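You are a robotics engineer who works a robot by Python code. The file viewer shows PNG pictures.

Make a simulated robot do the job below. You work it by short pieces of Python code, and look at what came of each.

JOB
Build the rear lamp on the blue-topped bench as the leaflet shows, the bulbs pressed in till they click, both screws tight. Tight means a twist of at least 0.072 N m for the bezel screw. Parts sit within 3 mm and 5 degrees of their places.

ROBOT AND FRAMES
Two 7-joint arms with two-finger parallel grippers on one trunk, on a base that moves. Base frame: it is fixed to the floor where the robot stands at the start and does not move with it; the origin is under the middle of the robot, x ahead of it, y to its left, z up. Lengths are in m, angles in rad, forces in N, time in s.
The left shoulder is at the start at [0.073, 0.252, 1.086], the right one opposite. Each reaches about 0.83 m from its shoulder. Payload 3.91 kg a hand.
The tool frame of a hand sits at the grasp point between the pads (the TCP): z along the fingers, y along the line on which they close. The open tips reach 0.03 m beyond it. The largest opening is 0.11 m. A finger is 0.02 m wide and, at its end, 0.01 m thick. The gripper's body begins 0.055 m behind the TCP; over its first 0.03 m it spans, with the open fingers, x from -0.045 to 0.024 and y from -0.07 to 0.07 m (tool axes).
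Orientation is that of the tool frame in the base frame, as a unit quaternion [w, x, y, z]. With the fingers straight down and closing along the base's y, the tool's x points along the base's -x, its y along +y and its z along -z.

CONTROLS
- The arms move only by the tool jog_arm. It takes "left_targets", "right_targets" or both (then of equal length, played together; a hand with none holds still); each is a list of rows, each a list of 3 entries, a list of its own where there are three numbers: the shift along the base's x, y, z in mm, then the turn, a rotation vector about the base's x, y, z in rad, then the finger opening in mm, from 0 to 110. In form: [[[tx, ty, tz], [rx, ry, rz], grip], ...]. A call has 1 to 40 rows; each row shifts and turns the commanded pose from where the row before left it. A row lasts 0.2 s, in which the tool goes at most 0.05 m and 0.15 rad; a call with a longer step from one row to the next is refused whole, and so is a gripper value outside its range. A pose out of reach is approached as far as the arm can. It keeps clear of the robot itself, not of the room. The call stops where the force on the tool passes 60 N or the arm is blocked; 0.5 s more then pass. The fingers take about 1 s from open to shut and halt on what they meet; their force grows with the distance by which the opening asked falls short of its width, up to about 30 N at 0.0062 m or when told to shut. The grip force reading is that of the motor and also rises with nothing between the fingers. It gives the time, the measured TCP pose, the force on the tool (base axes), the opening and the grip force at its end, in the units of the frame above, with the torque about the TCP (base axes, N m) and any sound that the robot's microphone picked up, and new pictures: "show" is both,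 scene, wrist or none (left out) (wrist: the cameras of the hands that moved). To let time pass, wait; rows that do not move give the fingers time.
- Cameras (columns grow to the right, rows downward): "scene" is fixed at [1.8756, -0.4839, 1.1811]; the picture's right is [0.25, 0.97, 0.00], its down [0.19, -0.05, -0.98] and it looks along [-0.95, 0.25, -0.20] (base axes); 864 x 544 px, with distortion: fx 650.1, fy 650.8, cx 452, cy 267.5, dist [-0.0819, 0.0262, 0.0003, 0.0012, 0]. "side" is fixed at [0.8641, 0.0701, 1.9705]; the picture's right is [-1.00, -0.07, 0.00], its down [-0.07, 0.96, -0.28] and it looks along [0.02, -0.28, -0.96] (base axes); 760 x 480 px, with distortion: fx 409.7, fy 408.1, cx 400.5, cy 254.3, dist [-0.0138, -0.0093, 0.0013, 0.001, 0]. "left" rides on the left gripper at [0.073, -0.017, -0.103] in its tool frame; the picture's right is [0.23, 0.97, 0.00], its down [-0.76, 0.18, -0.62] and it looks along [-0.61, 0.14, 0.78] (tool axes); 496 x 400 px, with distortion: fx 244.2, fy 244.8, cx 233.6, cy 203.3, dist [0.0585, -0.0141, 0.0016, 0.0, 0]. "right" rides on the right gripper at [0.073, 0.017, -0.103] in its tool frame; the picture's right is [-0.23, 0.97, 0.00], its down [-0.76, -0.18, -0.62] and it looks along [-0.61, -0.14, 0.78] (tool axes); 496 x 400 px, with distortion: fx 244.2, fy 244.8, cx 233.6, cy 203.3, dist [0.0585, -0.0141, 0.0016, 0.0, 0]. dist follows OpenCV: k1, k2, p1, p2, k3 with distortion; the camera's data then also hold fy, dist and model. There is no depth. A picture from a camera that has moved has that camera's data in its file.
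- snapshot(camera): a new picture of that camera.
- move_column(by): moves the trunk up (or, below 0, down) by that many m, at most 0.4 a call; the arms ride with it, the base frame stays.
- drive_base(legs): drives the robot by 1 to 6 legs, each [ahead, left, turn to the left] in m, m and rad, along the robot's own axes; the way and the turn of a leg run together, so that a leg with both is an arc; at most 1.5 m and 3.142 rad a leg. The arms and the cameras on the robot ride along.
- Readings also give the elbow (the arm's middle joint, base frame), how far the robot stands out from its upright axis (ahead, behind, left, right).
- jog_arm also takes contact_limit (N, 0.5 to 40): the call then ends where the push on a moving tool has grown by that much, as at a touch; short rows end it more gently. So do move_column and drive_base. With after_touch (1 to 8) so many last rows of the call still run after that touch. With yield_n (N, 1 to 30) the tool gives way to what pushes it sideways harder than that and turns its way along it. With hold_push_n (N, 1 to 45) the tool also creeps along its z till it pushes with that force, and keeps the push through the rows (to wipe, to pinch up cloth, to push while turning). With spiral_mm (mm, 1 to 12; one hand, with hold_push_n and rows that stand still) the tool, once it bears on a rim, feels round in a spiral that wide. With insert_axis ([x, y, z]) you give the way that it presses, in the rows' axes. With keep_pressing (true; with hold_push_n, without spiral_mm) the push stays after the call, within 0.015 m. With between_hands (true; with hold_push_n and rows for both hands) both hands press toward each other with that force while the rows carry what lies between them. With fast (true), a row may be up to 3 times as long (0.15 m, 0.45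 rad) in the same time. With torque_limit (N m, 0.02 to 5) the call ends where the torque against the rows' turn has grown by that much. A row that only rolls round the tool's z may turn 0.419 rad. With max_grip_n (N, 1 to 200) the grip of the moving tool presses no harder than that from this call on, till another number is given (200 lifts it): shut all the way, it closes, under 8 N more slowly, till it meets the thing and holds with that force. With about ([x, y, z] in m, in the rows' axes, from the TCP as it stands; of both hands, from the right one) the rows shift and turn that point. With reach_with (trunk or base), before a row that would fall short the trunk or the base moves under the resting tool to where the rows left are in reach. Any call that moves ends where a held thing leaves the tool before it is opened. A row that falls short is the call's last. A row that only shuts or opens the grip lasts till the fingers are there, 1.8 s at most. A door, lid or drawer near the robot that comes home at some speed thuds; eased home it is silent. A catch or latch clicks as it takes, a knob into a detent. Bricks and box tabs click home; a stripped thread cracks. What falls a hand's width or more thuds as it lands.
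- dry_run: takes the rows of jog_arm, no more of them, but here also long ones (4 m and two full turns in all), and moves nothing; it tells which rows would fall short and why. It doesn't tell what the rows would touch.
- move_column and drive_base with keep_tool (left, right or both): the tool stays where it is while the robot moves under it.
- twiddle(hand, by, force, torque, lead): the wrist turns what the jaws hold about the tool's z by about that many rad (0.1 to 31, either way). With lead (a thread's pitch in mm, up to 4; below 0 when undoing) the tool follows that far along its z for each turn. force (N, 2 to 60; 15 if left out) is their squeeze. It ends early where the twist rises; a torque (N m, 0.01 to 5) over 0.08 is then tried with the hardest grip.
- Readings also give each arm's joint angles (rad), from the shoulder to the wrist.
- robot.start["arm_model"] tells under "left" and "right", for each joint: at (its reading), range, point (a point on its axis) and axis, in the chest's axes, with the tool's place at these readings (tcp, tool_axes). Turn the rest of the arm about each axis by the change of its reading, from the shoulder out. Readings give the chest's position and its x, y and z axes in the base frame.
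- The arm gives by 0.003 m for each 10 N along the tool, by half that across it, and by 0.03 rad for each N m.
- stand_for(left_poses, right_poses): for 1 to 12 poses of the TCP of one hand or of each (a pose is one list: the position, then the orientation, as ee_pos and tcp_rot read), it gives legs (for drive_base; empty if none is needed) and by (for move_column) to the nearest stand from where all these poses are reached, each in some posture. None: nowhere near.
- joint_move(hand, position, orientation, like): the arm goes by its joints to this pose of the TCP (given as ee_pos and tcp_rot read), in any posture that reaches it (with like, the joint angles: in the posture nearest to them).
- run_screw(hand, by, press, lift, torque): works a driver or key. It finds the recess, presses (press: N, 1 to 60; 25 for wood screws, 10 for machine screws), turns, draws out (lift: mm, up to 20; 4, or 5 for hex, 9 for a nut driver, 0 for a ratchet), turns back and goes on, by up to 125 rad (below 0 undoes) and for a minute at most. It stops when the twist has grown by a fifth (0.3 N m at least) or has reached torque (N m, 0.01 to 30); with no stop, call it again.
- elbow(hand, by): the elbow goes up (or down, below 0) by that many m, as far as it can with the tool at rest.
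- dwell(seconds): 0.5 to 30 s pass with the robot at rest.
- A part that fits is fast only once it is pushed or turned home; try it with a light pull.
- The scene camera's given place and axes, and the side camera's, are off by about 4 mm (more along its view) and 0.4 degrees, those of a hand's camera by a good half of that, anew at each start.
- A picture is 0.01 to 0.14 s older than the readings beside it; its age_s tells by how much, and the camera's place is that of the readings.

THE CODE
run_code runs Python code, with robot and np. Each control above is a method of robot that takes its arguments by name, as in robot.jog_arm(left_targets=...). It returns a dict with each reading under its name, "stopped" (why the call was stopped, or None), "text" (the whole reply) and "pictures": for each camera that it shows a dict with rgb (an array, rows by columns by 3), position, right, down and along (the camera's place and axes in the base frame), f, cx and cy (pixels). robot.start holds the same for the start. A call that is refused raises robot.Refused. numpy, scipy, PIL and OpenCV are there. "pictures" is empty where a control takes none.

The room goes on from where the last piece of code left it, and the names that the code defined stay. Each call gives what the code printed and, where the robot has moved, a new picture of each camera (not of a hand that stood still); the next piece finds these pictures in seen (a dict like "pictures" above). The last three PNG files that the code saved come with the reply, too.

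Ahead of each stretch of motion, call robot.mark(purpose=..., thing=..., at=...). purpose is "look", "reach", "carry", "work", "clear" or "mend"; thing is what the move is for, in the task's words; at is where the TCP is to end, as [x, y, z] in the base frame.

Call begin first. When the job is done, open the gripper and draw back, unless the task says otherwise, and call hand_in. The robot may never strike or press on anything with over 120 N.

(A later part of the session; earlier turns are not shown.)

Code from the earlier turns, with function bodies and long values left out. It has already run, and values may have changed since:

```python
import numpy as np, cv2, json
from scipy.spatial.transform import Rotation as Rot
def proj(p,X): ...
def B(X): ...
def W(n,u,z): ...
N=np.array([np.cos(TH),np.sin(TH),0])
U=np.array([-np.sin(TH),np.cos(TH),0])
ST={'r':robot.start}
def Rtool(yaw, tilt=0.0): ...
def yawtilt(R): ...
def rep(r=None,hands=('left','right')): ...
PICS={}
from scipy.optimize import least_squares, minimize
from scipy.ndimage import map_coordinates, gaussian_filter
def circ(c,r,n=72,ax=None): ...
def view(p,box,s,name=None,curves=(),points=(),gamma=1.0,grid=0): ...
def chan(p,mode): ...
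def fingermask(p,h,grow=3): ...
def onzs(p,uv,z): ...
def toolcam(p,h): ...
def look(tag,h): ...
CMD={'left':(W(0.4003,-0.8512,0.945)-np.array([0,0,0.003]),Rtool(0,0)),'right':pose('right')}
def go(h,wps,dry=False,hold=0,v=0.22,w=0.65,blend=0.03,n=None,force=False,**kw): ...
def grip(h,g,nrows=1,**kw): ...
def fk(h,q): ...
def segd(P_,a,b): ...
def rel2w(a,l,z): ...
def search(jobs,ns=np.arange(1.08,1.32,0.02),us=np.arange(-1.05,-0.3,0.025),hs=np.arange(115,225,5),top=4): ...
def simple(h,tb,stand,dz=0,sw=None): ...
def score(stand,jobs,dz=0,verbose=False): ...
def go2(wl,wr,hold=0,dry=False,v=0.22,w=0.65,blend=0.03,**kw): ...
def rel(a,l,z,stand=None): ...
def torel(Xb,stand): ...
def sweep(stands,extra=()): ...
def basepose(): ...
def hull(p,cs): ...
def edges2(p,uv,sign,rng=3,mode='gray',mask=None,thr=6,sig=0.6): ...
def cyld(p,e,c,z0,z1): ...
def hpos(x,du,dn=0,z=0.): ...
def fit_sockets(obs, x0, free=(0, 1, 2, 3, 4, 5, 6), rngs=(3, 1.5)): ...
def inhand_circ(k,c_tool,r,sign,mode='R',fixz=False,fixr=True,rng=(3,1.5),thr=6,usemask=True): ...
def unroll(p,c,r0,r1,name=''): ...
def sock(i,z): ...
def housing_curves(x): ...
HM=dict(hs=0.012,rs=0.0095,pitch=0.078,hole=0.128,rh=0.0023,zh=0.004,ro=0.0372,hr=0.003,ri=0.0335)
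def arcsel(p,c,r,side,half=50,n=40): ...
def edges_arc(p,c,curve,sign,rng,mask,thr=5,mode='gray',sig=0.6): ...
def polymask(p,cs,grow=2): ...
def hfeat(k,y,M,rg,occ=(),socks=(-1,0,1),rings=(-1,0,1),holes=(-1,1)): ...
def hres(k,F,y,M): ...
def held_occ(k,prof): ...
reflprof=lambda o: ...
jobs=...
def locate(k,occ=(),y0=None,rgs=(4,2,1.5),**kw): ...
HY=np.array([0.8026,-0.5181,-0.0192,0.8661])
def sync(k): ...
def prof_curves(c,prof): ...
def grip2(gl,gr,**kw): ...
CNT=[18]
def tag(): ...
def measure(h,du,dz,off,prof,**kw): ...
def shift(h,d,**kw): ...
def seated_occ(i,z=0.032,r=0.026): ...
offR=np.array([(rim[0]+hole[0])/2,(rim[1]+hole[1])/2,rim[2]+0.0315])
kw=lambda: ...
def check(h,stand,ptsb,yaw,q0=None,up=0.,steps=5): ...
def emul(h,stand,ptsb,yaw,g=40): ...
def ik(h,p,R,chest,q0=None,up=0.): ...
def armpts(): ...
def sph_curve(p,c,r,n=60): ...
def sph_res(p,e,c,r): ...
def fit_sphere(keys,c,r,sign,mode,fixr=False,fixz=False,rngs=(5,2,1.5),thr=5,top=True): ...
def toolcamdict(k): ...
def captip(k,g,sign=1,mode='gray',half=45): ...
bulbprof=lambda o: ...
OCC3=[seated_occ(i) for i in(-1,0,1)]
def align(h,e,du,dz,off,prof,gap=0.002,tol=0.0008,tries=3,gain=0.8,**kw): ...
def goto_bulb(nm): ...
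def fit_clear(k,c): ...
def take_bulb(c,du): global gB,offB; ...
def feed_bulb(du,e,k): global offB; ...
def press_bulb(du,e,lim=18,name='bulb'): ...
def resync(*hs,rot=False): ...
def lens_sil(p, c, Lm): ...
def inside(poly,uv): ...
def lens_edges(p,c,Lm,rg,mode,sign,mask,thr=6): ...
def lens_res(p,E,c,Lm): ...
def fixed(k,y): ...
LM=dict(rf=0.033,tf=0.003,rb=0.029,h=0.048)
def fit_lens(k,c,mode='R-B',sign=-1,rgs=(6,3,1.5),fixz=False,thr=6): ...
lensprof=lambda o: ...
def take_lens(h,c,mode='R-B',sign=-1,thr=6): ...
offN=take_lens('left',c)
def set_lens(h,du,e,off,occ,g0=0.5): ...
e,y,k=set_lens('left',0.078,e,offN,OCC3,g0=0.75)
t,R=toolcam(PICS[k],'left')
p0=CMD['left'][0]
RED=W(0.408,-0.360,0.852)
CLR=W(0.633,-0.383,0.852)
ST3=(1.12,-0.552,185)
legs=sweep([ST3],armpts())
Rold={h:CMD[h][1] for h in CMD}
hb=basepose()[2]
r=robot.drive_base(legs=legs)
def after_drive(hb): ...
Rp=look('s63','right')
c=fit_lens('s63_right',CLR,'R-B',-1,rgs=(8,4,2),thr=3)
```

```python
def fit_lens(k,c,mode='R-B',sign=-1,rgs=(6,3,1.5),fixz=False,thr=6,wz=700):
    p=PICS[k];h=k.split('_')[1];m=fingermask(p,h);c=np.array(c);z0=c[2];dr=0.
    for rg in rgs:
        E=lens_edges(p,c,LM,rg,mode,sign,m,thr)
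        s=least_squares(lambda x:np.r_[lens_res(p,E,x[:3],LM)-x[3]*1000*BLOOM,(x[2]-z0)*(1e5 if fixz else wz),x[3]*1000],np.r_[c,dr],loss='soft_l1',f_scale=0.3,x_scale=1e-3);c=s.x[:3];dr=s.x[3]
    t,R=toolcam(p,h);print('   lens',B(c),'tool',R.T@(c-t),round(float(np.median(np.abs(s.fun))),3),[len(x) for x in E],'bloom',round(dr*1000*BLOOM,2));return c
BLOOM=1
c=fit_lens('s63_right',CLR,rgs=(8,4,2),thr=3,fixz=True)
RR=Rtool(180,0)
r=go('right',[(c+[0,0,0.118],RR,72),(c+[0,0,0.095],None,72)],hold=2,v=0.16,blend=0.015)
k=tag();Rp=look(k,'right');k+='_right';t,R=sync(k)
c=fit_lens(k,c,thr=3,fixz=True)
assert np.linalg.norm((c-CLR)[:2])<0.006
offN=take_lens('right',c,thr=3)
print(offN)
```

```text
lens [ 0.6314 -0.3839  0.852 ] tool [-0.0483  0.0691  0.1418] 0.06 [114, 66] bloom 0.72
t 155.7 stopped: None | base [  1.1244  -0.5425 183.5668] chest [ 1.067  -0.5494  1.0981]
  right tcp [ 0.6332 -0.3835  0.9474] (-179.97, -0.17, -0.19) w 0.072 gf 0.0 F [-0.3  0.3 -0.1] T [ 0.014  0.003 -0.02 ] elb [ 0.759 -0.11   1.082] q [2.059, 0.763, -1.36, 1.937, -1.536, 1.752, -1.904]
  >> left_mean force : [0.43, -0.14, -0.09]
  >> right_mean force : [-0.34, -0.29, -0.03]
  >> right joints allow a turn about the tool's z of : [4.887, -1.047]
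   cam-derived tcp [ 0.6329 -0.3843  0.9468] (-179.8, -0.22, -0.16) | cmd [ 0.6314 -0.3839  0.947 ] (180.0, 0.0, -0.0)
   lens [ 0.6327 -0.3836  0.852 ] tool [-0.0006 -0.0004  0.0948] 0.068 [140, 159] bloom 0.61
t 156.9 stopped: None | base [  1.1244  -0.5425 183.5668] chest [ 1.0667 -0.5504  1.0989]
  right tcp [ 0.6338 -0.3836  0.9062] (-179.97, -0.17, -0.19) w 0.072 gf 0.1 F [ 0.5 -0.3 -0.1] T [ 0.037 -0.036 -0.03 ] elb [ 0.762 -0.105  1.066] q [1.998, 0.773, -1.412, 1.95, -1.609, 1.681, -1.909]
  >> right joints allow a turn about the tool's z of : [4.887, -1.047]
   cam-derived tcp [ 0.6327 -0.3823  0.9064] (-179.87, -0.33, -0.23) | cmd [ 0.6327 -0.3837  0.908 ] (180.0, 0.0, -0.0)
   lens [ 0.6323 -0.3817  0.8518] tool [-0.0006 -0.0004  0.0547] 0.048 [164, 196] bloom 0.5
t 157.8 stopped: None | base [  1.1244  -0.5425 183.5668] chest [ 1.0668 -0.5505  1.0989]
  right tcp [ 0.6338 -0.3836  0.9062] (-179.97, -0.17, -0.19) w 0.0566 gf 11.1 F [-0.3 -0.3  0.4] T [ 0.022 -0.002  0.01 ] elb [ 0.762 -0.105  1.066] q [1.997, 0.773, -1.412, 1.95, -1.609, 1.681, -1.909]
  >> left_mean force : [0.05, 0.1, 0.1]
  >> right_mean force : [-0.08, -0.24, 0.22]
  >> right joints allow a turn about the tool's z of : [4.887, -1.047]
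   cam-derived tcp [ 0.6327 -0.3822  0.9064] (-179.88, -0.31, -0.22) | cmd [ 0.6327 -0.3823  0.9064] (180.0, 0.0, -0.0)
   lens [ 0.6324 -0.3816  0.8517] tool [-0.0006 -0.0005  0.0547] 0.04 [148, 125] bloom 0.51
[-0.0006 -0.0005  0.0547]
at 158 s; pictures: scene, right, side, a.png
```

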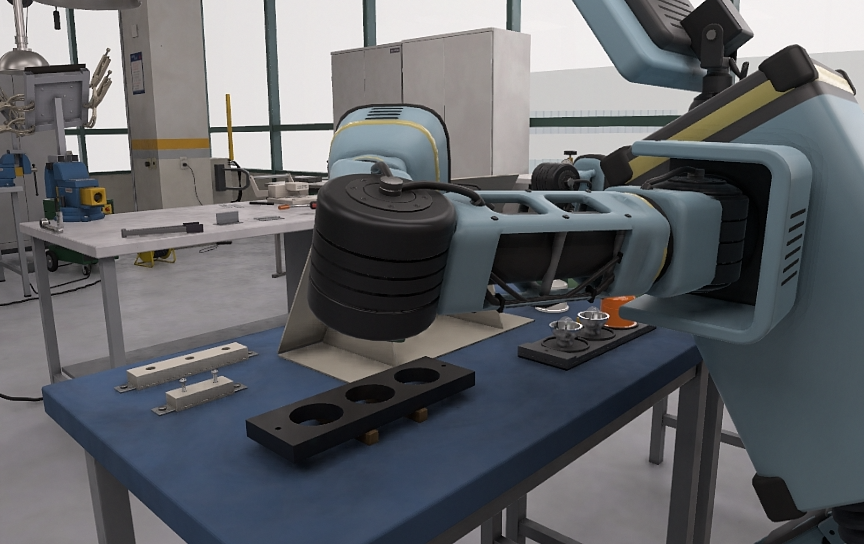

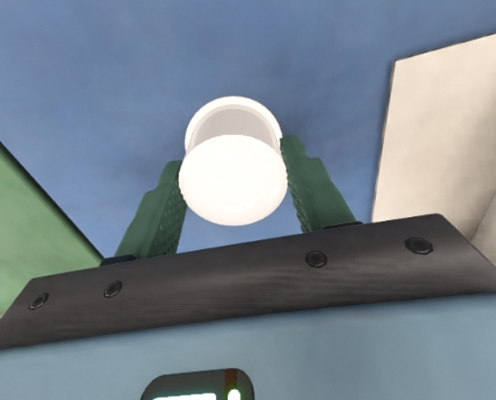

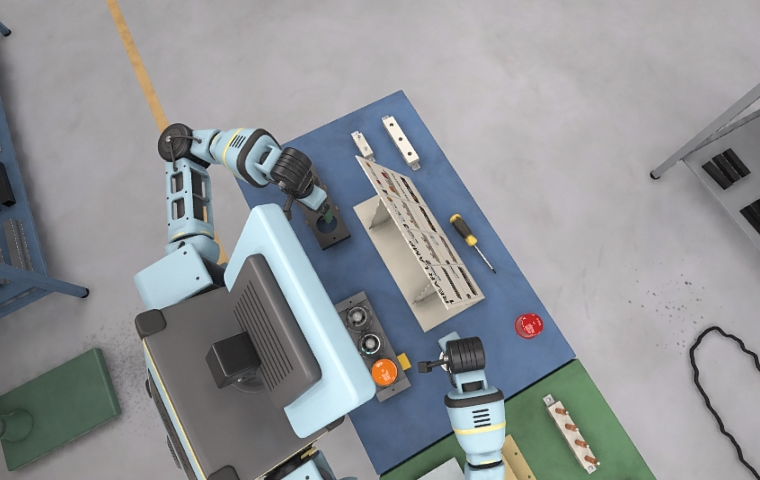

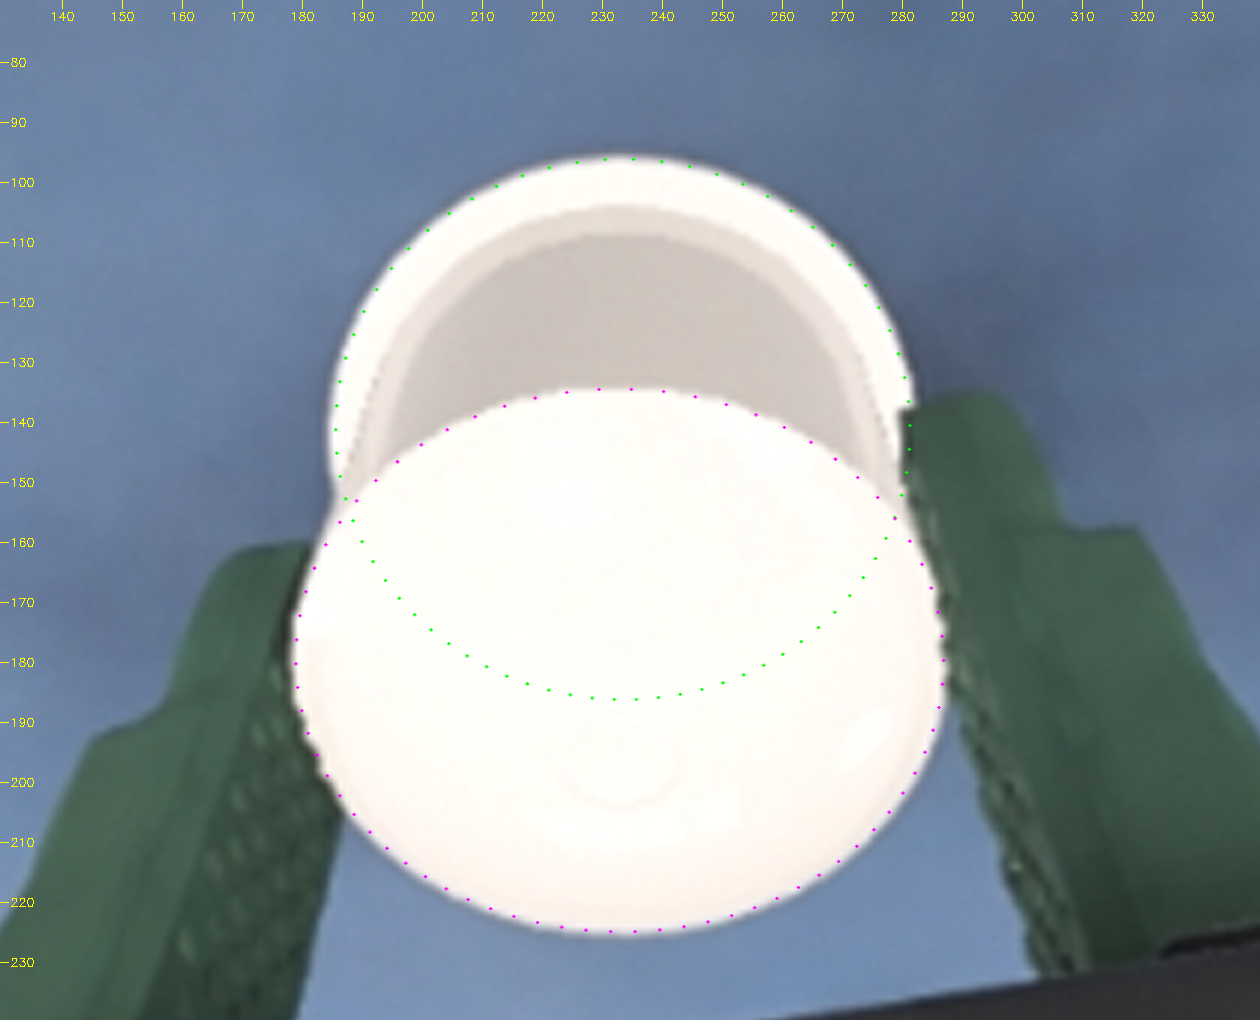

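```python
def lens_occ(i): return [circ(hpos(HY,i*0.078,0,HY[3]+z),r_) for z,r_ in((0.002,0.033),(0.048,0.03),(0.054,0.015))]
RR=Rtool(142,0);p0=CMD['right'][0];tg=hpos(HY,0,0,HY[3]+0.047)-RR@offN
robot.mark(purpose='carry',thing='clear lens',at=list(tg-[0,0,0.047]))
r=go('right',[(np.r_[p0[:2],0.975]+0.008*U+0.005*N,None,0),(W(0.715,-0.395,0.995),Rtool(170,0),0),(tg+[0,0,0.025],RR,0),(tg,None,0)],hold=4,blend=0.02)
OCC=[seated_occ(-1),seated_occ(0),lens_occ(1)]
e,y,k=measure('right',0,0,offN,lensprof(offN),socks=(),occ=OCC)
t,R=toolcam(PICS[k],'right')
view(PICS[k],(0,0,496,240),3,'b.png',grid=10,gamma=0.7,curves=[circ(t+R@offN,0.033)]+[circ(hpos(y,i*0.078,0,y[3]+0.0035),0.0372) for i in(-1,0,1)])
```

```text
t 160.7 stopped: None | base [  1.1244  -0.5425 183.5668] chest [ 1.0659 -0.5499  1.0975]
  right tcp [ 0.8016 -0.5185  0.9712] (141.88, -0.11, -0.01) w 0.0564 gf 14.1 F [-0.1 -0.4 -0.2] T [ 0.008 -0.005  0.01 ] elb [ 0.71  -0.225  1.134] q [2.243, 0.377, -1.428, 2.262, -1.351, 1.637, -0.51]
  >> left_mean force : [-0.11, -0.09, 0.28]
  >> right_mean force : [0.22, 0.01, -0.5]
  >> right joints allow a turn about the tool's z of : [3.84, -2.443]
   cam-derived tcp [ 0.8013 -0.519   0.97  ] (141.87, -0.17, 0.11) | cmd [ 0.8028 -0.5188  0.9678] (142.0, 0.0, -0.0)
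   housing in s67_right [ 0.8021 -0.5193 -0.019   0.8654] res 0.109 [('ro', -1, 23), ('ro', 0, 39), ('ro', 1, 13)]
   target - held point (bench, mm) [  1.   -0.8 -50. ] tool [ 1.1 -0.  50. ]
at 161 s; pictures: scene, right, side, b.png
```

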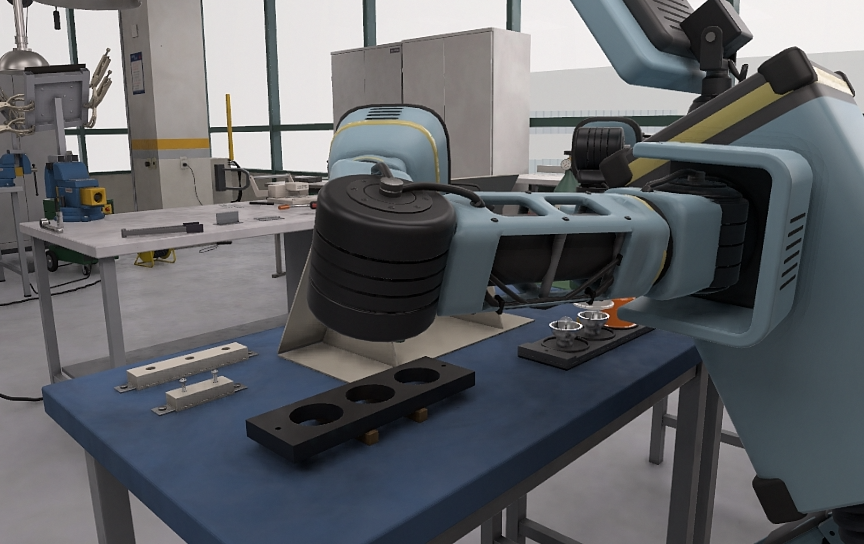

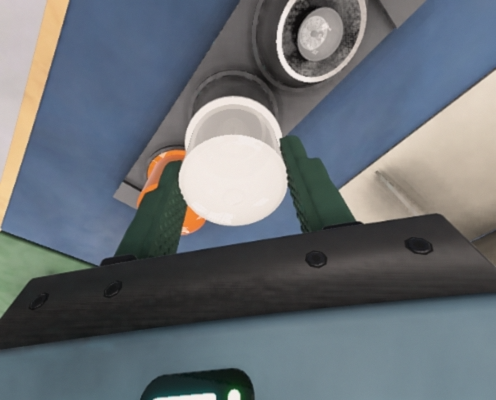

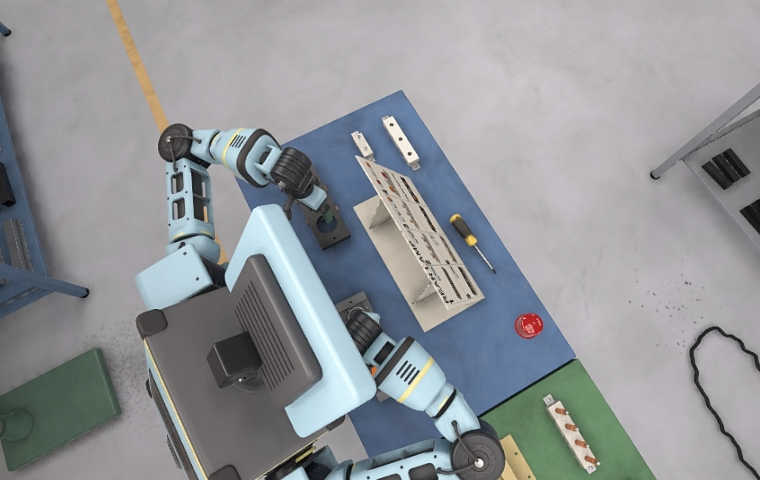

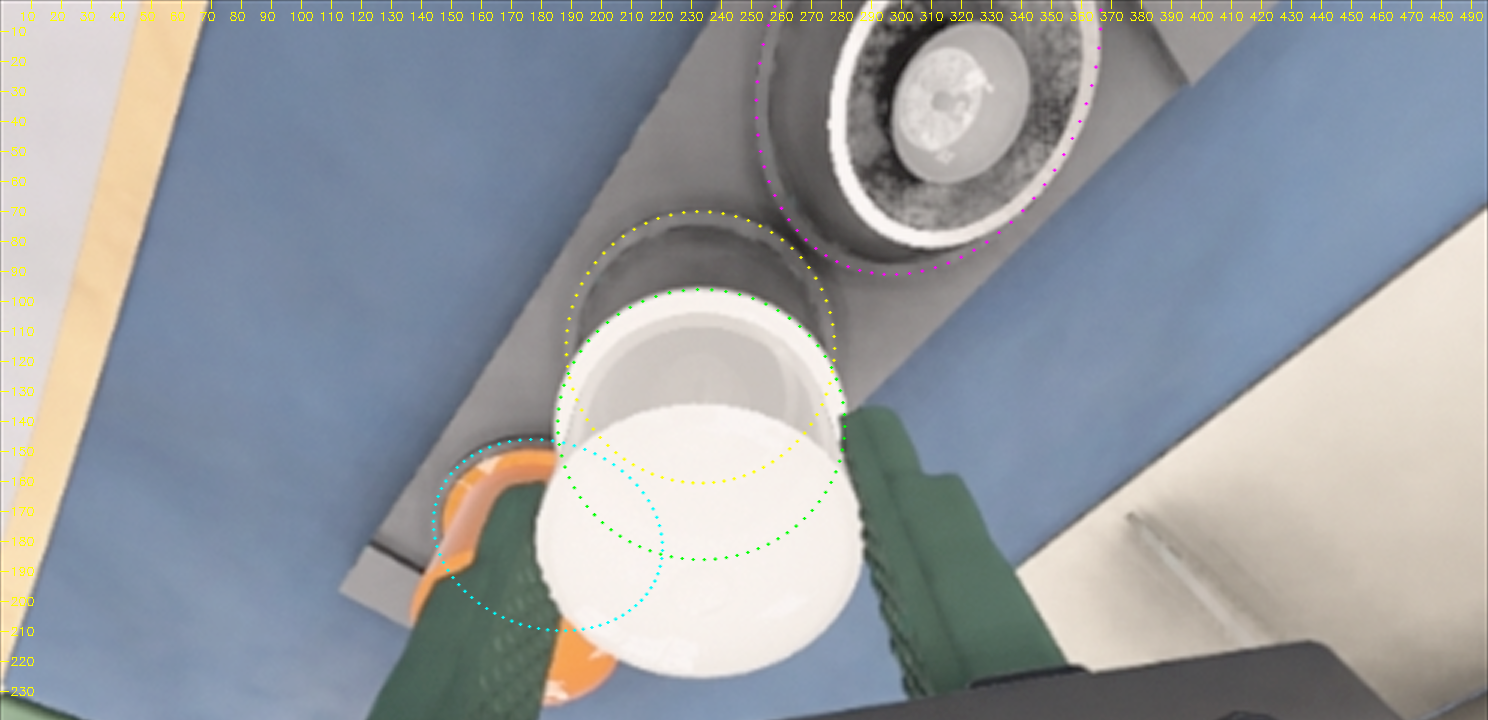

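```python
def edges_line(p,a,b,out,sign,rng,mask,thr=5,mode='gray',n=50,sig=0.6):
    cu=np.linspace(a,b,n);dep=(cu-np.array(p['position']))@np.array(p['along']);cu=cu[dep>0.04]
    if len(cu)<4: return np.zeros((0,2))
    g=gaussian_filter(chan(p,mode),sig);uv=proj(p,cu);uv2=proj(p,cu+out*0.001)
    t=np.gradient(uv,axis=0);nr=np.stack([t[:,1],-t[:,0]],1);nr/=np.linalg.norm(nr,axis=1)[:,None];nr*=np.sign(((uv2-uv)*nr).sum(1))[:,None]
    X=cu-np.array(p['position']);rr=np.hypot(X@p['right'],X@p['down'])/(X@p['along'])
    s=np.arange(-rng,rng+.01,0.1);o=[]
    for q,nn,r0 in zip(uv,nr,rr):
        P_=q+s[:,None]*nn
        if r0>1.35 or P_.min()<1 or P_[:,0].max()>g.shape[1]-2 or P_[:,1].max()>g.shape[0]-2: continue
        v=map_coordinates(g,[P_[:,1],P_[:,0]],order=3,prefilter=False);dv=np.gradient(v,s);dv=np.abs(dv) if sign==0 else dv*sign;i=np.argmax(dv)
        if i in(0,len(s)-1) or dv[i]<thr: continue
        if mask is not None and mask[int(round(P_[i,1])),int(round(P_[i,0]))]: continue
        o.append(P_[i])
    return np.array(o).reshape(-1,2)
def line_res(p,e,a,b):
    X=onzs(p,e,a[2])-a;d=(b-a)/np.linalg.norm(b-a);return X[:,0]*d[1]-X[:,1]*d[0]
HW=0.045
def hlines(y):
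    return {'far':(hpos(y,-0.112,-HW,y[3]),hpos(y,0.05,-HW,y[3]),-N,1,'B-R'),'near':(hpos(y,-0.112,HW,y[3]),hpos(y,0.112,HW,y[3]),N,-1,'R')}
hfeat0,hres0=hfeat,hres
def hfeat(k,y,M,rg,occ=(),lines=('far','near'),**kw):
    F=hfeat0(k,y,M,rg,occ,**kw);p=PICS[k];m=fingermask(p,k.split('_')[1])
    for o in occ: m=m|polymask(p,o)
    for nm in lines:
        a,b,out,sg,mode=hlines(y)[nm];e=edges_line(p,a,b,out,sg,rg,m,4,mode,n=40)
        if len(e)>3: F.append(('line',nm,e))
    return F
def hres(k,F,y,M):
    A=[f for f in F if f[0]!='line'];out=[hres0(k,A,y,M)] if A else []
    for _,nm,e in [f for f in F if f[0]=='line']:
        a,b=hlines(y)[nm][:2];out.append(line_res(PICS[k],e,a,b)*1000)
    return np.concatenate(out)
for k_,occ in[('s11_left',jobs['s11_left']),('s12_left',jobs['s12_left']),('s17_right',[held_occ('s17_right',reflprof(offR))]),('s24_right',OCC3),('s67_right',OCC+[held_occ('s67_right',lensprof(offN))])]:
    y0=locate(k_,occ,socks=(),lines=());F=hfeat(k_,y0,HM,2,occ,socks=())
    print('      line offsets',[(f[1],len(f[2]),round(float(np.median(hres(k_,[f],y0,HM))),2)) for f in F if f[0]=='line'])
```

```text
housing in s11_left [ 0.8023 -0.5181 -0.018   0.8661] res 0.079 [('ro', -1, 40), ('ri', -1, 10), ('ro', 0, 40), ('ri', 0, 40), ('ro', 1, 40), ('ri', 1, 40), ('hole', -1, 30)]
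      line offsets [('far', 15, 0.08), ('near', 37, -0.13)]
   housing in s12_left [ 0.8009 -0.5183 -0.0193  0.8648] res 0.069 [('ro', -1, 40), ('ro', 0, 40), ('ri', 0, 40), ('ro', 1, 36), ('ri', 1, 5), ('hole', -1, 30)]
      line offsets [('far', 14, 0.31), ('near', 31, -0.17)]
   housing in s17_right [ 0.8027 -0.5191 -0.019   0.8663] res 0.065 [('ro', -1, 34), ('ro', 0, 40), ('ri', 0, 40), ('ro', 1, 40), ('hole', 1, 20)]
      line offsets [('far', 27, 0.2), ('near', 25, -0.16)]
   housing in s24_right [ 0.8019 -0.5177 -0.0195  0.8657] res 0.063 [('ro', -1, 40), ('ro', 0, 40), ('ro', 1, 35), ('hole', -1, 30), ('hole', 1, 17)]
      line offsets [('far', 5, 0.09), ('near', 40, -0.12)]
   housing in s67_right [ 0.8021 -0.5193 -0.019   0.8654] res 0.109 [('ro', -1, 23), ('ro', 0, 39), ('ro', 1, 13)]
      line offsets [('far', 23, 0.0), ('near', 30, 0.08)]
at 161 s; pictures: none, as the robot has not moved
```

```python
k='s67_right';y=locate(k,OCC+[held_occ(k,lensprof(offN))],socks=());t,R=sync(k);e=hpos(y,0,0,y[3])-(t+R@offN);print(B(e))
e,y,k=set_lens('right',0,e,offN,OCC,g0=0.6)
```

```text
housing in s67_right [ 0.8021 -0.5193 -0.0194  0.8656] res 0.093 [('ro', -1, 23), ('ro', 0, 39), ('ro', 1, 13), ('line', 'far', 22), ('line', 'near', 30)]
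[ 0.001  -0.0008 -0.0498]
t 163.2 stopped: None | base [  1.1244  -0.5425 183.5668] chest [ 1.066  -0.5499  1.0975]
  right tcp [ 0.8029 -0.5194  0.9262] (141.88, -0.11, -0.01) w 0.0564 gf 14.8 F [-0.6 -0.8  0.1] T [ 0.027  0.042 -0.01 ] elb [ 0.705 -0.226  1.108] q [2.162, 0.374, -1.51, 2.288, -1.48, 1.597, -0.494]
  >> left_mean force : [0.24, 0.32, -0.36]
  >> right_mean force : [-0.17, 0.04, -0.56]
  >> right joints allow a turn about the tool's z of : [3.491, -2.443]
   cam-derived tcp [ 0.8026 -0.5209  0.9269] (141.89, -0.06, 0.12) | cmd [ 0.8019 -0.5195  0.9268] (142.0, 0.0, -0.0)
   housing in s68_right [ 0.8021 -0.5202 -0.0193  0.8663] res 0.066 [('ro', -1, 23), ('ro', 0, 40), ('ro', 1, 7), ('line', 'far', 17), ('line', 'near', 31)]
   target - held point (bench, mm) [-0.3  0.1 -5.9] tool [-0.3  0.1  5.9]
t 164.9 stopped: stopped in row 6 (right hand): the force on the tool changed by as much as was asked; the commanded pose now lies on the row's line, as far along as the tool got | base [  1.1245  -0.5425 183.5668] chest [ 1.066  -0.55    1.0975]
  right tcp [ 0.8027 -0.5198  0.9218] (141.88, -0.11, -0.01) w 0.0564 gf 14.7 F [ 0.1  0.  -0.1] T [0.014 0.003 0.01 ] elb [ 0.703 -0.228  1.102] q [2.15, 0.374, -1.52, 2.29, -1.497, 1.593, -0.492]
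  >> right joints allow a turn about the tool's z of : [3.491, -2.443]
  >> stopped in row 6 (right hand) : the force on the tool changed by as much as was asked; the commanded pose now lies on the row's line, as far along as the tool got
   cam-derived tcp [ 0.8034 -0.5207  0.9213] (141.83, -0.0, 0.06) | cmd [ 0.8034 -0.5207  0.9213] (142.0, 0.0, -0.0)
   housing in s69_right [ 0.8028 -0.5199 -0.0196  0.8664] res 0.075 [('ro', -1, 23), ('ro', 0, 39), ('ro', 1, 8), ('line', 'far', 14), ('line', 'near', 31)]
   target - held point (bench, mm) [-0.3  0.1 -0.2] tool [-0.3  0.1  0.2]
at 165 s; pictures: scene, right, side, b.png
```

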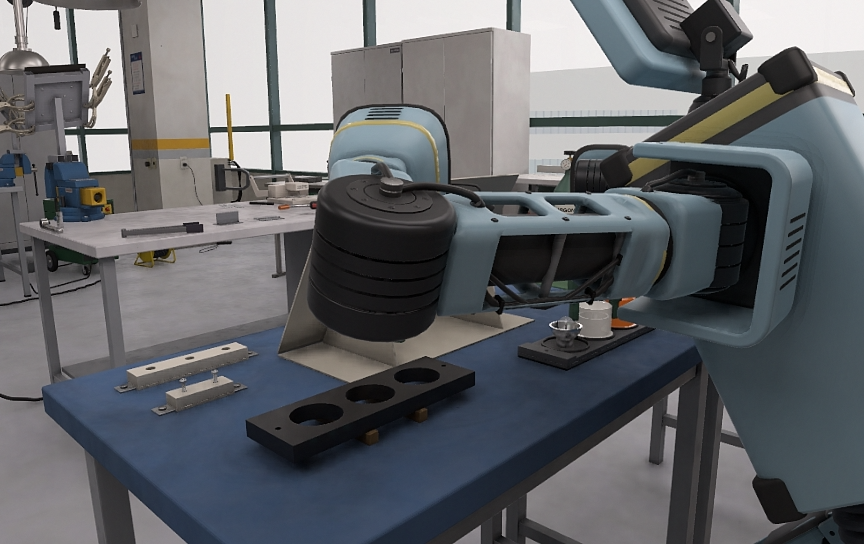

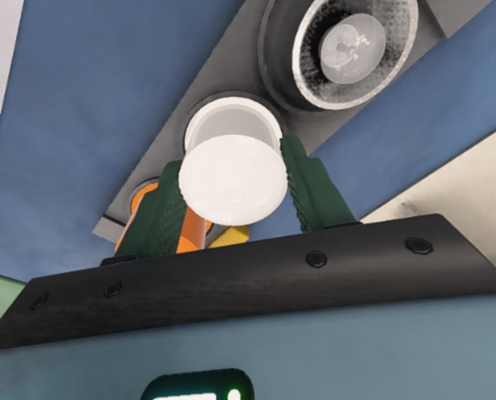

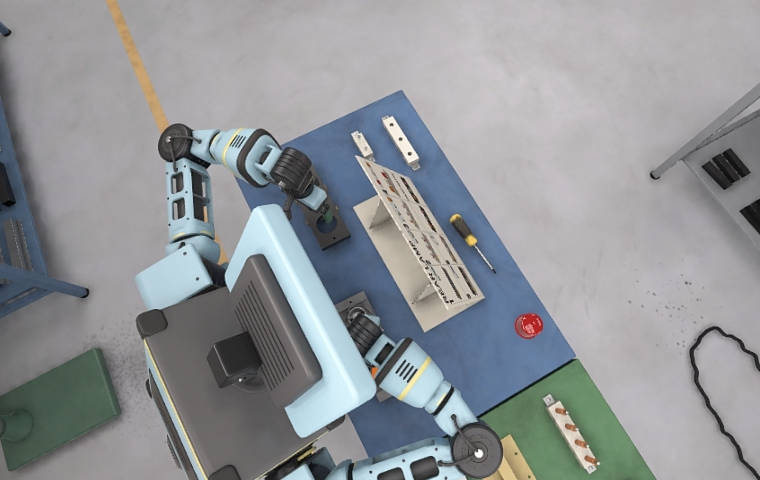

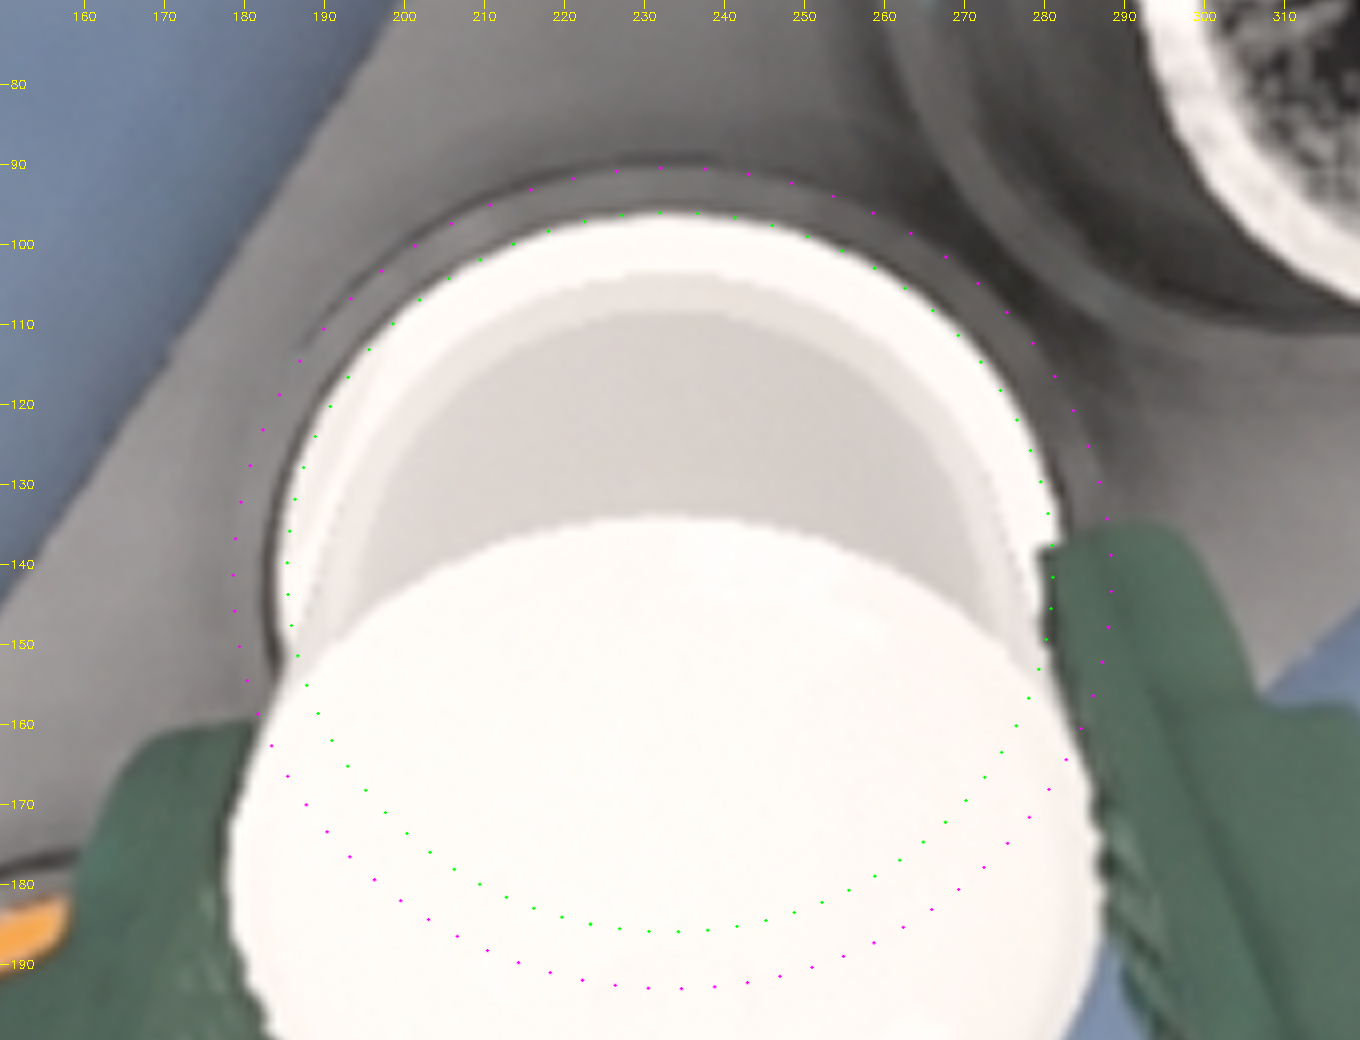

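```python
robot.mark(purpose='clear',thing='clear lens',at=list(CMD['right'][0]+[0,0,0.05]))
r=grip('right',66)
p0=CMD['right'][0];RR=Rtool(170,0)
robot.mark(purpose='reach',thing='red lens',at=list(RED+[0,0,0.056]))
r=go('right',[(p0+[0,0,0.055],None,66),(W(0.73,-0.385,0.98),Rtool(160,0),72),(W(0.62,-0.355,0.975),RR,72),(W(0.43,-0.358,0.965),None,72),(RED+[0,0,0.095],None,72)],hold=2,blend=0.02)
k=tag();Rp=look(k,'right');k+='_right';t,R=sync(k)
c=fit_lens(k,RED,fixz=True)
view(Rp,(130,60,340,230),6,'b.png',grid=10,curves=[circ(c,LM['rf']),circ(c+[0,0,LM['h']],LM['rb'])])
assert np.linalg.norm((c-RED)[:2])<0.006
offN=take_lens('right',c)
print(offN)
```

```text
t 165.6 stopped: None | base [  1.1245  -0.5425 183.5668] chest [ 1.066  -0.55    1.0975]
  right tcp [ 0.802  -0.5208  0.9218] (141.99, 0.11, 0.01) w 0.0655 gf 0.1 F [-0.7  0.6  0.4] T [-0.014 -0.003  0.   ] elb [ 0.708 -0.225  1.102] q [2.152, 0.37, -1.52, 2.29, -1.497, 1.593, -0.489]
  >> left_mean force : [-0.2, -0.11, 0.04]
  >> right_mean force : [-0.77, 0.05, 0.09]
  >> right joints allow a turn about the tool's z of : [3.491, -2.443]
t 169.1 stopped: None | base [  1.1244  -0.5425 183.5668] chest [ 1.0671 -0.5496  1.1007]
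  right tcp [ 0.4075 -0.3592  0.9465] (170.11, 0.0, 0.0) w 0.0721 gf 0.0 F [ 0.1 -0.4 -0.2] T [ 0.02  -0.025  0.01 ] elb [ 0.702 -0.265  1.101] q [2.131, 0.257, -1.421, 0.602, -1.686, 1.682, -2.562]
  >> left_mean force : [0.44, 0.09, -0.31]
  >> right_mean force : [-0.2, 0.15, -0.18]
  >> right joints allow a turn about the tool's z of : [5.585, -0.349]
   cam-derived tcp [ 0.4087 -0.3581  0.9457] (170.22, 0.11, -0.16) | cmd [ 0.408 -0.36   0.947] (170.0, 0.0, 0.0)
   lens [ 0.411  -0.3609  0.852 ] tool [0.0029 0.0026 0.0937] 0.11 [141, 162] bloom -0.0
t 170.2 stopped: None | base [  1.1244  -0.5425 183.5668] chest [ 1.067  -0.5497  1.1007]
  right tcp [ 0.4106 -0.3612  0.9079] (170.11, 0.2, -0.16) w 0.0721 gf 0.0 F [-0.  -0.2  0.6] T [0.011 0.017 0.01 ] elb [ 0.701 -0.261  1.086] q [2.07, 0.274, -1.431, 0.649, -1.696, 1.623, -2.534]
  >> right joints allow a turn about the tool's z of : [5.585, -0.349]
   cam-derived tcp [ 0.4102 -0.3623  0.9088] (170.2, 0.11, -0.13) | cmd [ 0.4105 -0.3603  0.908 ] (170.0, 0.0, 0.0)
   lens [ 0.4098 -0.3613  0.8518] tool [-0.0005 -0.0008  0.0569] 0.11 [50, 97] bloom 0.5
t 171.4 stopped: None | base [  1.1244  -0.5425 183.5668] chest [ 1.067  -0.5497  1.1007]
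  right tcp [ 0.4106 -0.3612  0.9079] (170.11, 0.2, -0.16) w 0.0569 gf 14.9 F [ 0.5  0.  -0.1] T [ 0.009 -0.041  0.   ] elb [ 0.703 -0.258  1.084] q [2.07, 0.274, -1.431, 0.649, -1.696, 1.623, -2.534]
  >> left_mean force : [0.09, 0.14, -0.11]
  >> right_mean force : [0.17, 0.14, 0.21]
  >> right joints allow a turn about the tool's z of : [5.585, -0.349]
   cam-derived tcp [ 0.4101 -0.3623  0.9088] (170.2, 0.12, -0.14) | cmd [ 0.4102 -0.3623  0.9088] (170.0, 0.0, 0.0)
   lens [ 0.4097 -0.3613  0.8516] tool [-0.0005 -0.0008  0.0572] 0.095 [133, 91] bloom 0.57
[-0.0005 -0.0008  0.0572]
at 171 s; pictures: scene, right, side, b.png, a.png
```

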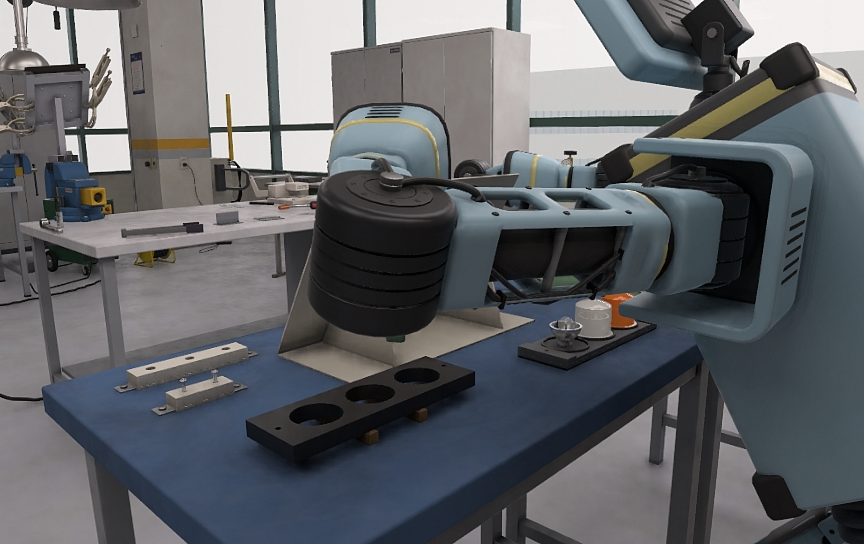

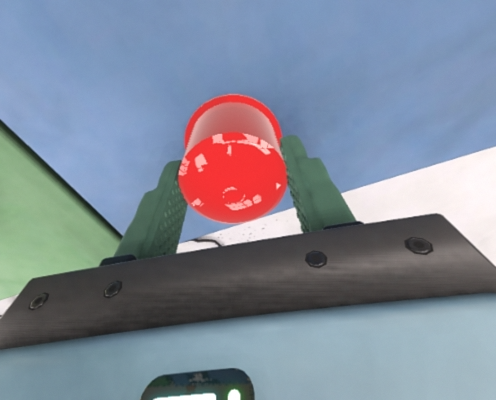

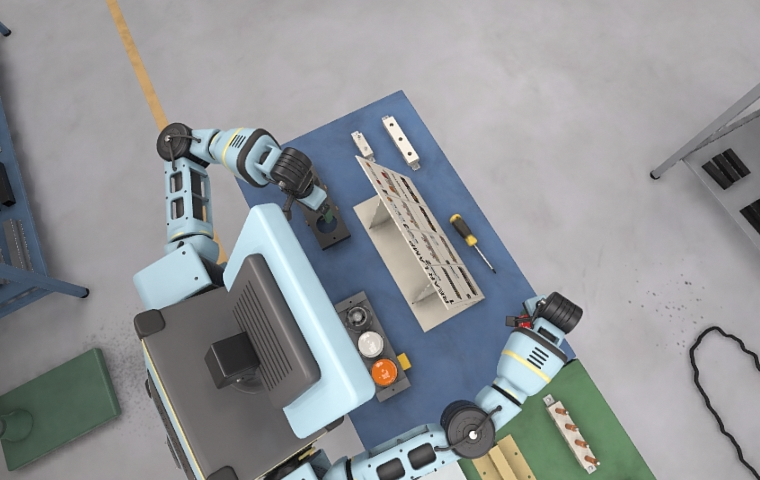

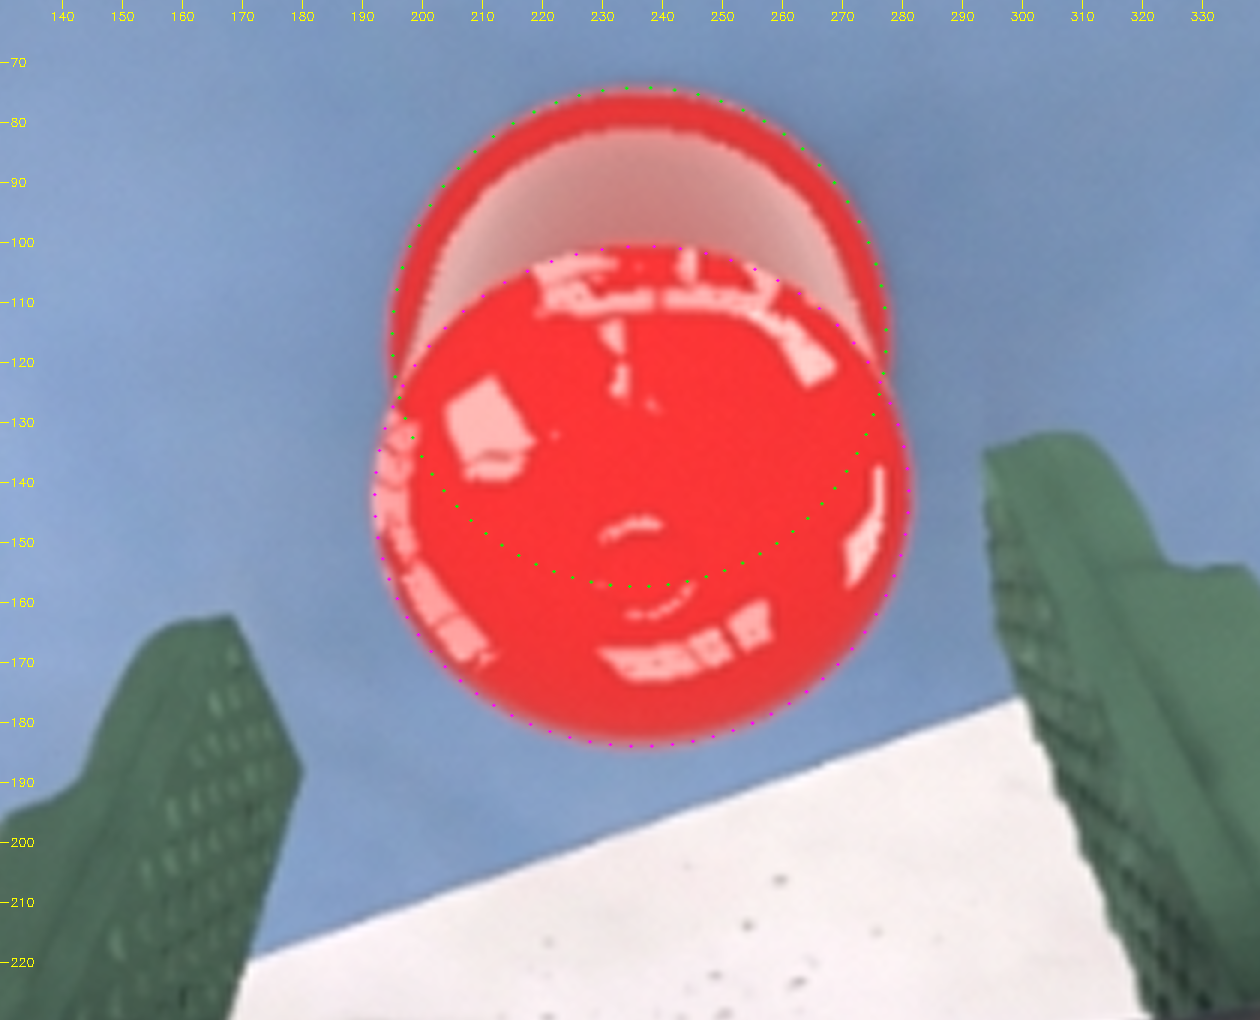

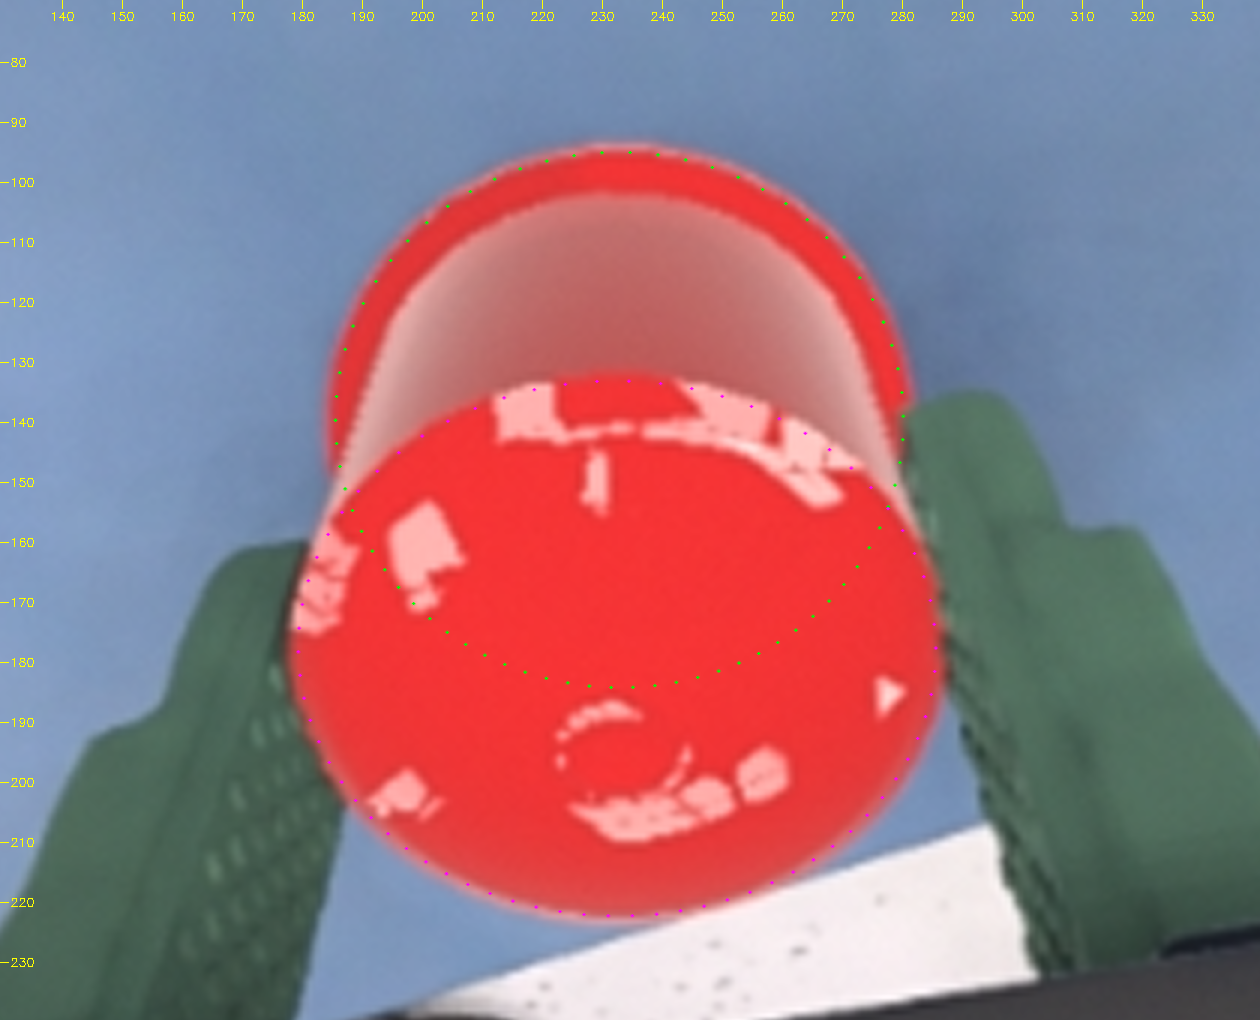

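```python
offN=np.array([-0.0001,-0.0007,0.0566])
RR=Rtool(150,0);p0=CMD['right'][0];tg=hpos(HY,-0.078,0,HY[3]+0.047)-RR@offN
robot.mark(purpose='carry',thing='red lens',at=list(tg-[0,0,0.047]))
r=go('right',[(p0+[0,0,0.04]+0.004*N,None,0),(W(0.62,-0.355,0.98),None,0),(W(0.73,-0.385,0.997),Rtool(162,0),0),(W(0.79,-0.50,0.997),None,0),(tg+[0,0,0.026],RR,0),(tg,None,0)],hold=4,blend=0.02)
OCC=[seated_occ(-1),lens_occ(0),lens_occ(1)]
e,y,k=measure('right',-0.078,0,offN,lensprof(offN),socks=(),occ=OCC)
t,R=toolcam(PICS[k],'right')
view(PICS[k],(0,0,496,240),3,'a.png',grid=10,gamma=0.7,curves=[circ(t+R@offN,0.033)]+[circ(hpos(y,i*0.078,0,y[3]+0.0035),0.0372) for i in(-1,0,1)])
if np.hypot(e[0],e[1])<0.003: e,y,k=set_lens('right',-0.078,e,offN,OCC,g0=0.6)
```

```text
t 175.6 stopped: None | base [  1.1244  -0.5425 183.5668] chest [ 1.0685 -0.5496  1.1062]
  right tcp [ 0.7993 -0.5964  0.97  ] (149.9, -0.11, 0.12) w 0.0569 gf 14.1 F [0.5 0.  0.3] T [ 0.009 -0.041  0.   ] elb [ 0.705 -0.303  1.142] q [2.232, 0.143, -1.478, 2.053, -1.4, 1.604, -0.632]
  >> left_mean force : [0.05, 0.04, 0.28]
  >> right_mean force : [0.11, -0.13, -0.48]
  >> right joints allow a turn about the tool's z of : [4.014, -2.269]
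   cam-derived tcp [ 0.7992 -0.5965  0.9698] (149.97, -0.23, 0.21) | cmd [ 0.8008 -0.5967  0.9697] (150.0, 0.0, -0.0)
   housing in s73_right [ 0.8012 -0.5194 -0.0198  0.8663] res 0.075 [('ro', -1, 40), ('ro', 0, 16), ('hole', -1, 30), ('line', 'near', 40)]
   target - held point (bench, mm) [  0.1  -1.3 -46.9] tool [ 0.5  0.9 46.9]
t 177.9 stopped: None | base [  1.1244  -0.5425 183.5668] chest [ 1.0685 -0.5496  1.1062]
  right tcp [ 0.8018 -0.5951  0.9299] (149.9, -0.11, 0.12) w 0.0569 gf 14.4 F [-0.6  0.2 -0.1] T [-0.041 -0.045  0.01 ] elb [ 0.7   -0.303  1.12 ] q [2.166, 0.143, -1.553, 2.075, -1.497, 1.559, -0.62]
  >> left_mean force : [0.33, 0.12, 0.16]
  >> right_mean force : [0.2, -0.02, -0.6]
  >> right joints allow a turn about the tool's z of : [3.665, -2.269]
   cam-derived tcp [ 0.802  -0.5966  0.9288] (149.98, -0.2, 0.1) | cmd [ 0.7993 -0.5972  0.9294] (150.0, 0.0, -0.0)
   housing in s74_right [ 0.8033 -0.5201 -0.0199  0.8661] res 0.062 [('ro', -1, 39), ('ro', 0, 13), ('ro', 1, 10), ('hole', -1, 30), ('line', 'near', 40)]
   target - held point (bench, mm) [-0.7 -1.9 -6.1] tool [0.3 1.9 6.1]
t 178.8 stopped: None | base [  1.1244  -0.5425 183.5668] chest [ 1.0685 -0.5496  1.1062]
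  right tcp [ 0.8012 -0.5971  0.9285] (149.9, -0.11, 0.12) w 0.0569 gf 14.7 F [ 0.1 -0.7  0.1] T [0.   0.   0.03] elb [ 0.7   -0.307  1.117] q [2.164, 0.136, -1.555, 2.07, -1.501, 1.557, -0.618]
  >> left_mean force : [-0.05, -0.12, -0.25]
  >> right_mean force : [-0.25, 0.18, -0.35]
  >> right joints allow a turn about the tool's z of : [3.665, -2.269]
   cam-derived tcp [ 0.801  -0.5973  0.927 ] (149.9, -0.18, 0.24) | cmd [ 0.8016 -0.5978  0.9278] (150.0, 0.0, -0.0)
   housing in s75_right [ 0.8017 -0.5187 -0.0215  0.8655] res 0.067 [('ro', -1, 40), ('ro', 0, 13), ('hole', -1, 30), ('line', 'far', 4), ('line', 'near', 40)]
   target - held point (bench, mm) [-1.3  0.3 -4.9] tool [-1.3  0.4  4.9]
t 180.4 stopped: None | base [  1.1244  -0.5425 183.5668] chest [ 1.0686 -0.5495  1.1062]
  right tcp [ 0.799  -0.5969  0.9231] (149.9, 0.0, 0.11) w 0.0569 gf 14.6 F [-0.3 -0.7  2.1] T [ 0.075  0.023 -0.01 ] elb [ 0.699 -0.304  1.118] q [2.154, 0.138, -1.567, 2.068, -1.515, 1.552, -0.623]
  >> right joints allow a turn about the tool's z of : [3.665, -2.269]
   cam-derived tcp [ 0.7995 -0.5976  0.9223] (150.0, -0.04, 0.06) | cmd [ 0.8002 -0.5972  0.9191] (150.0, 0.0, -0.0)
   housing in s76_right [ 0.8017 -0.5192 -0.0194  0.8669] res 0.072 [('ro', -1, 40), ('ro', 0, 14), ('hole', -1, 30), ('line', 'far', 5), ('line', 'near', 40)]
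   target - held point (bench, mm) [ 0.5 -0.1  1.2] tool [ 0.5 -0.1 -1.2]
at 180 s; pictures: scene, right, side, a.png, b.png
```

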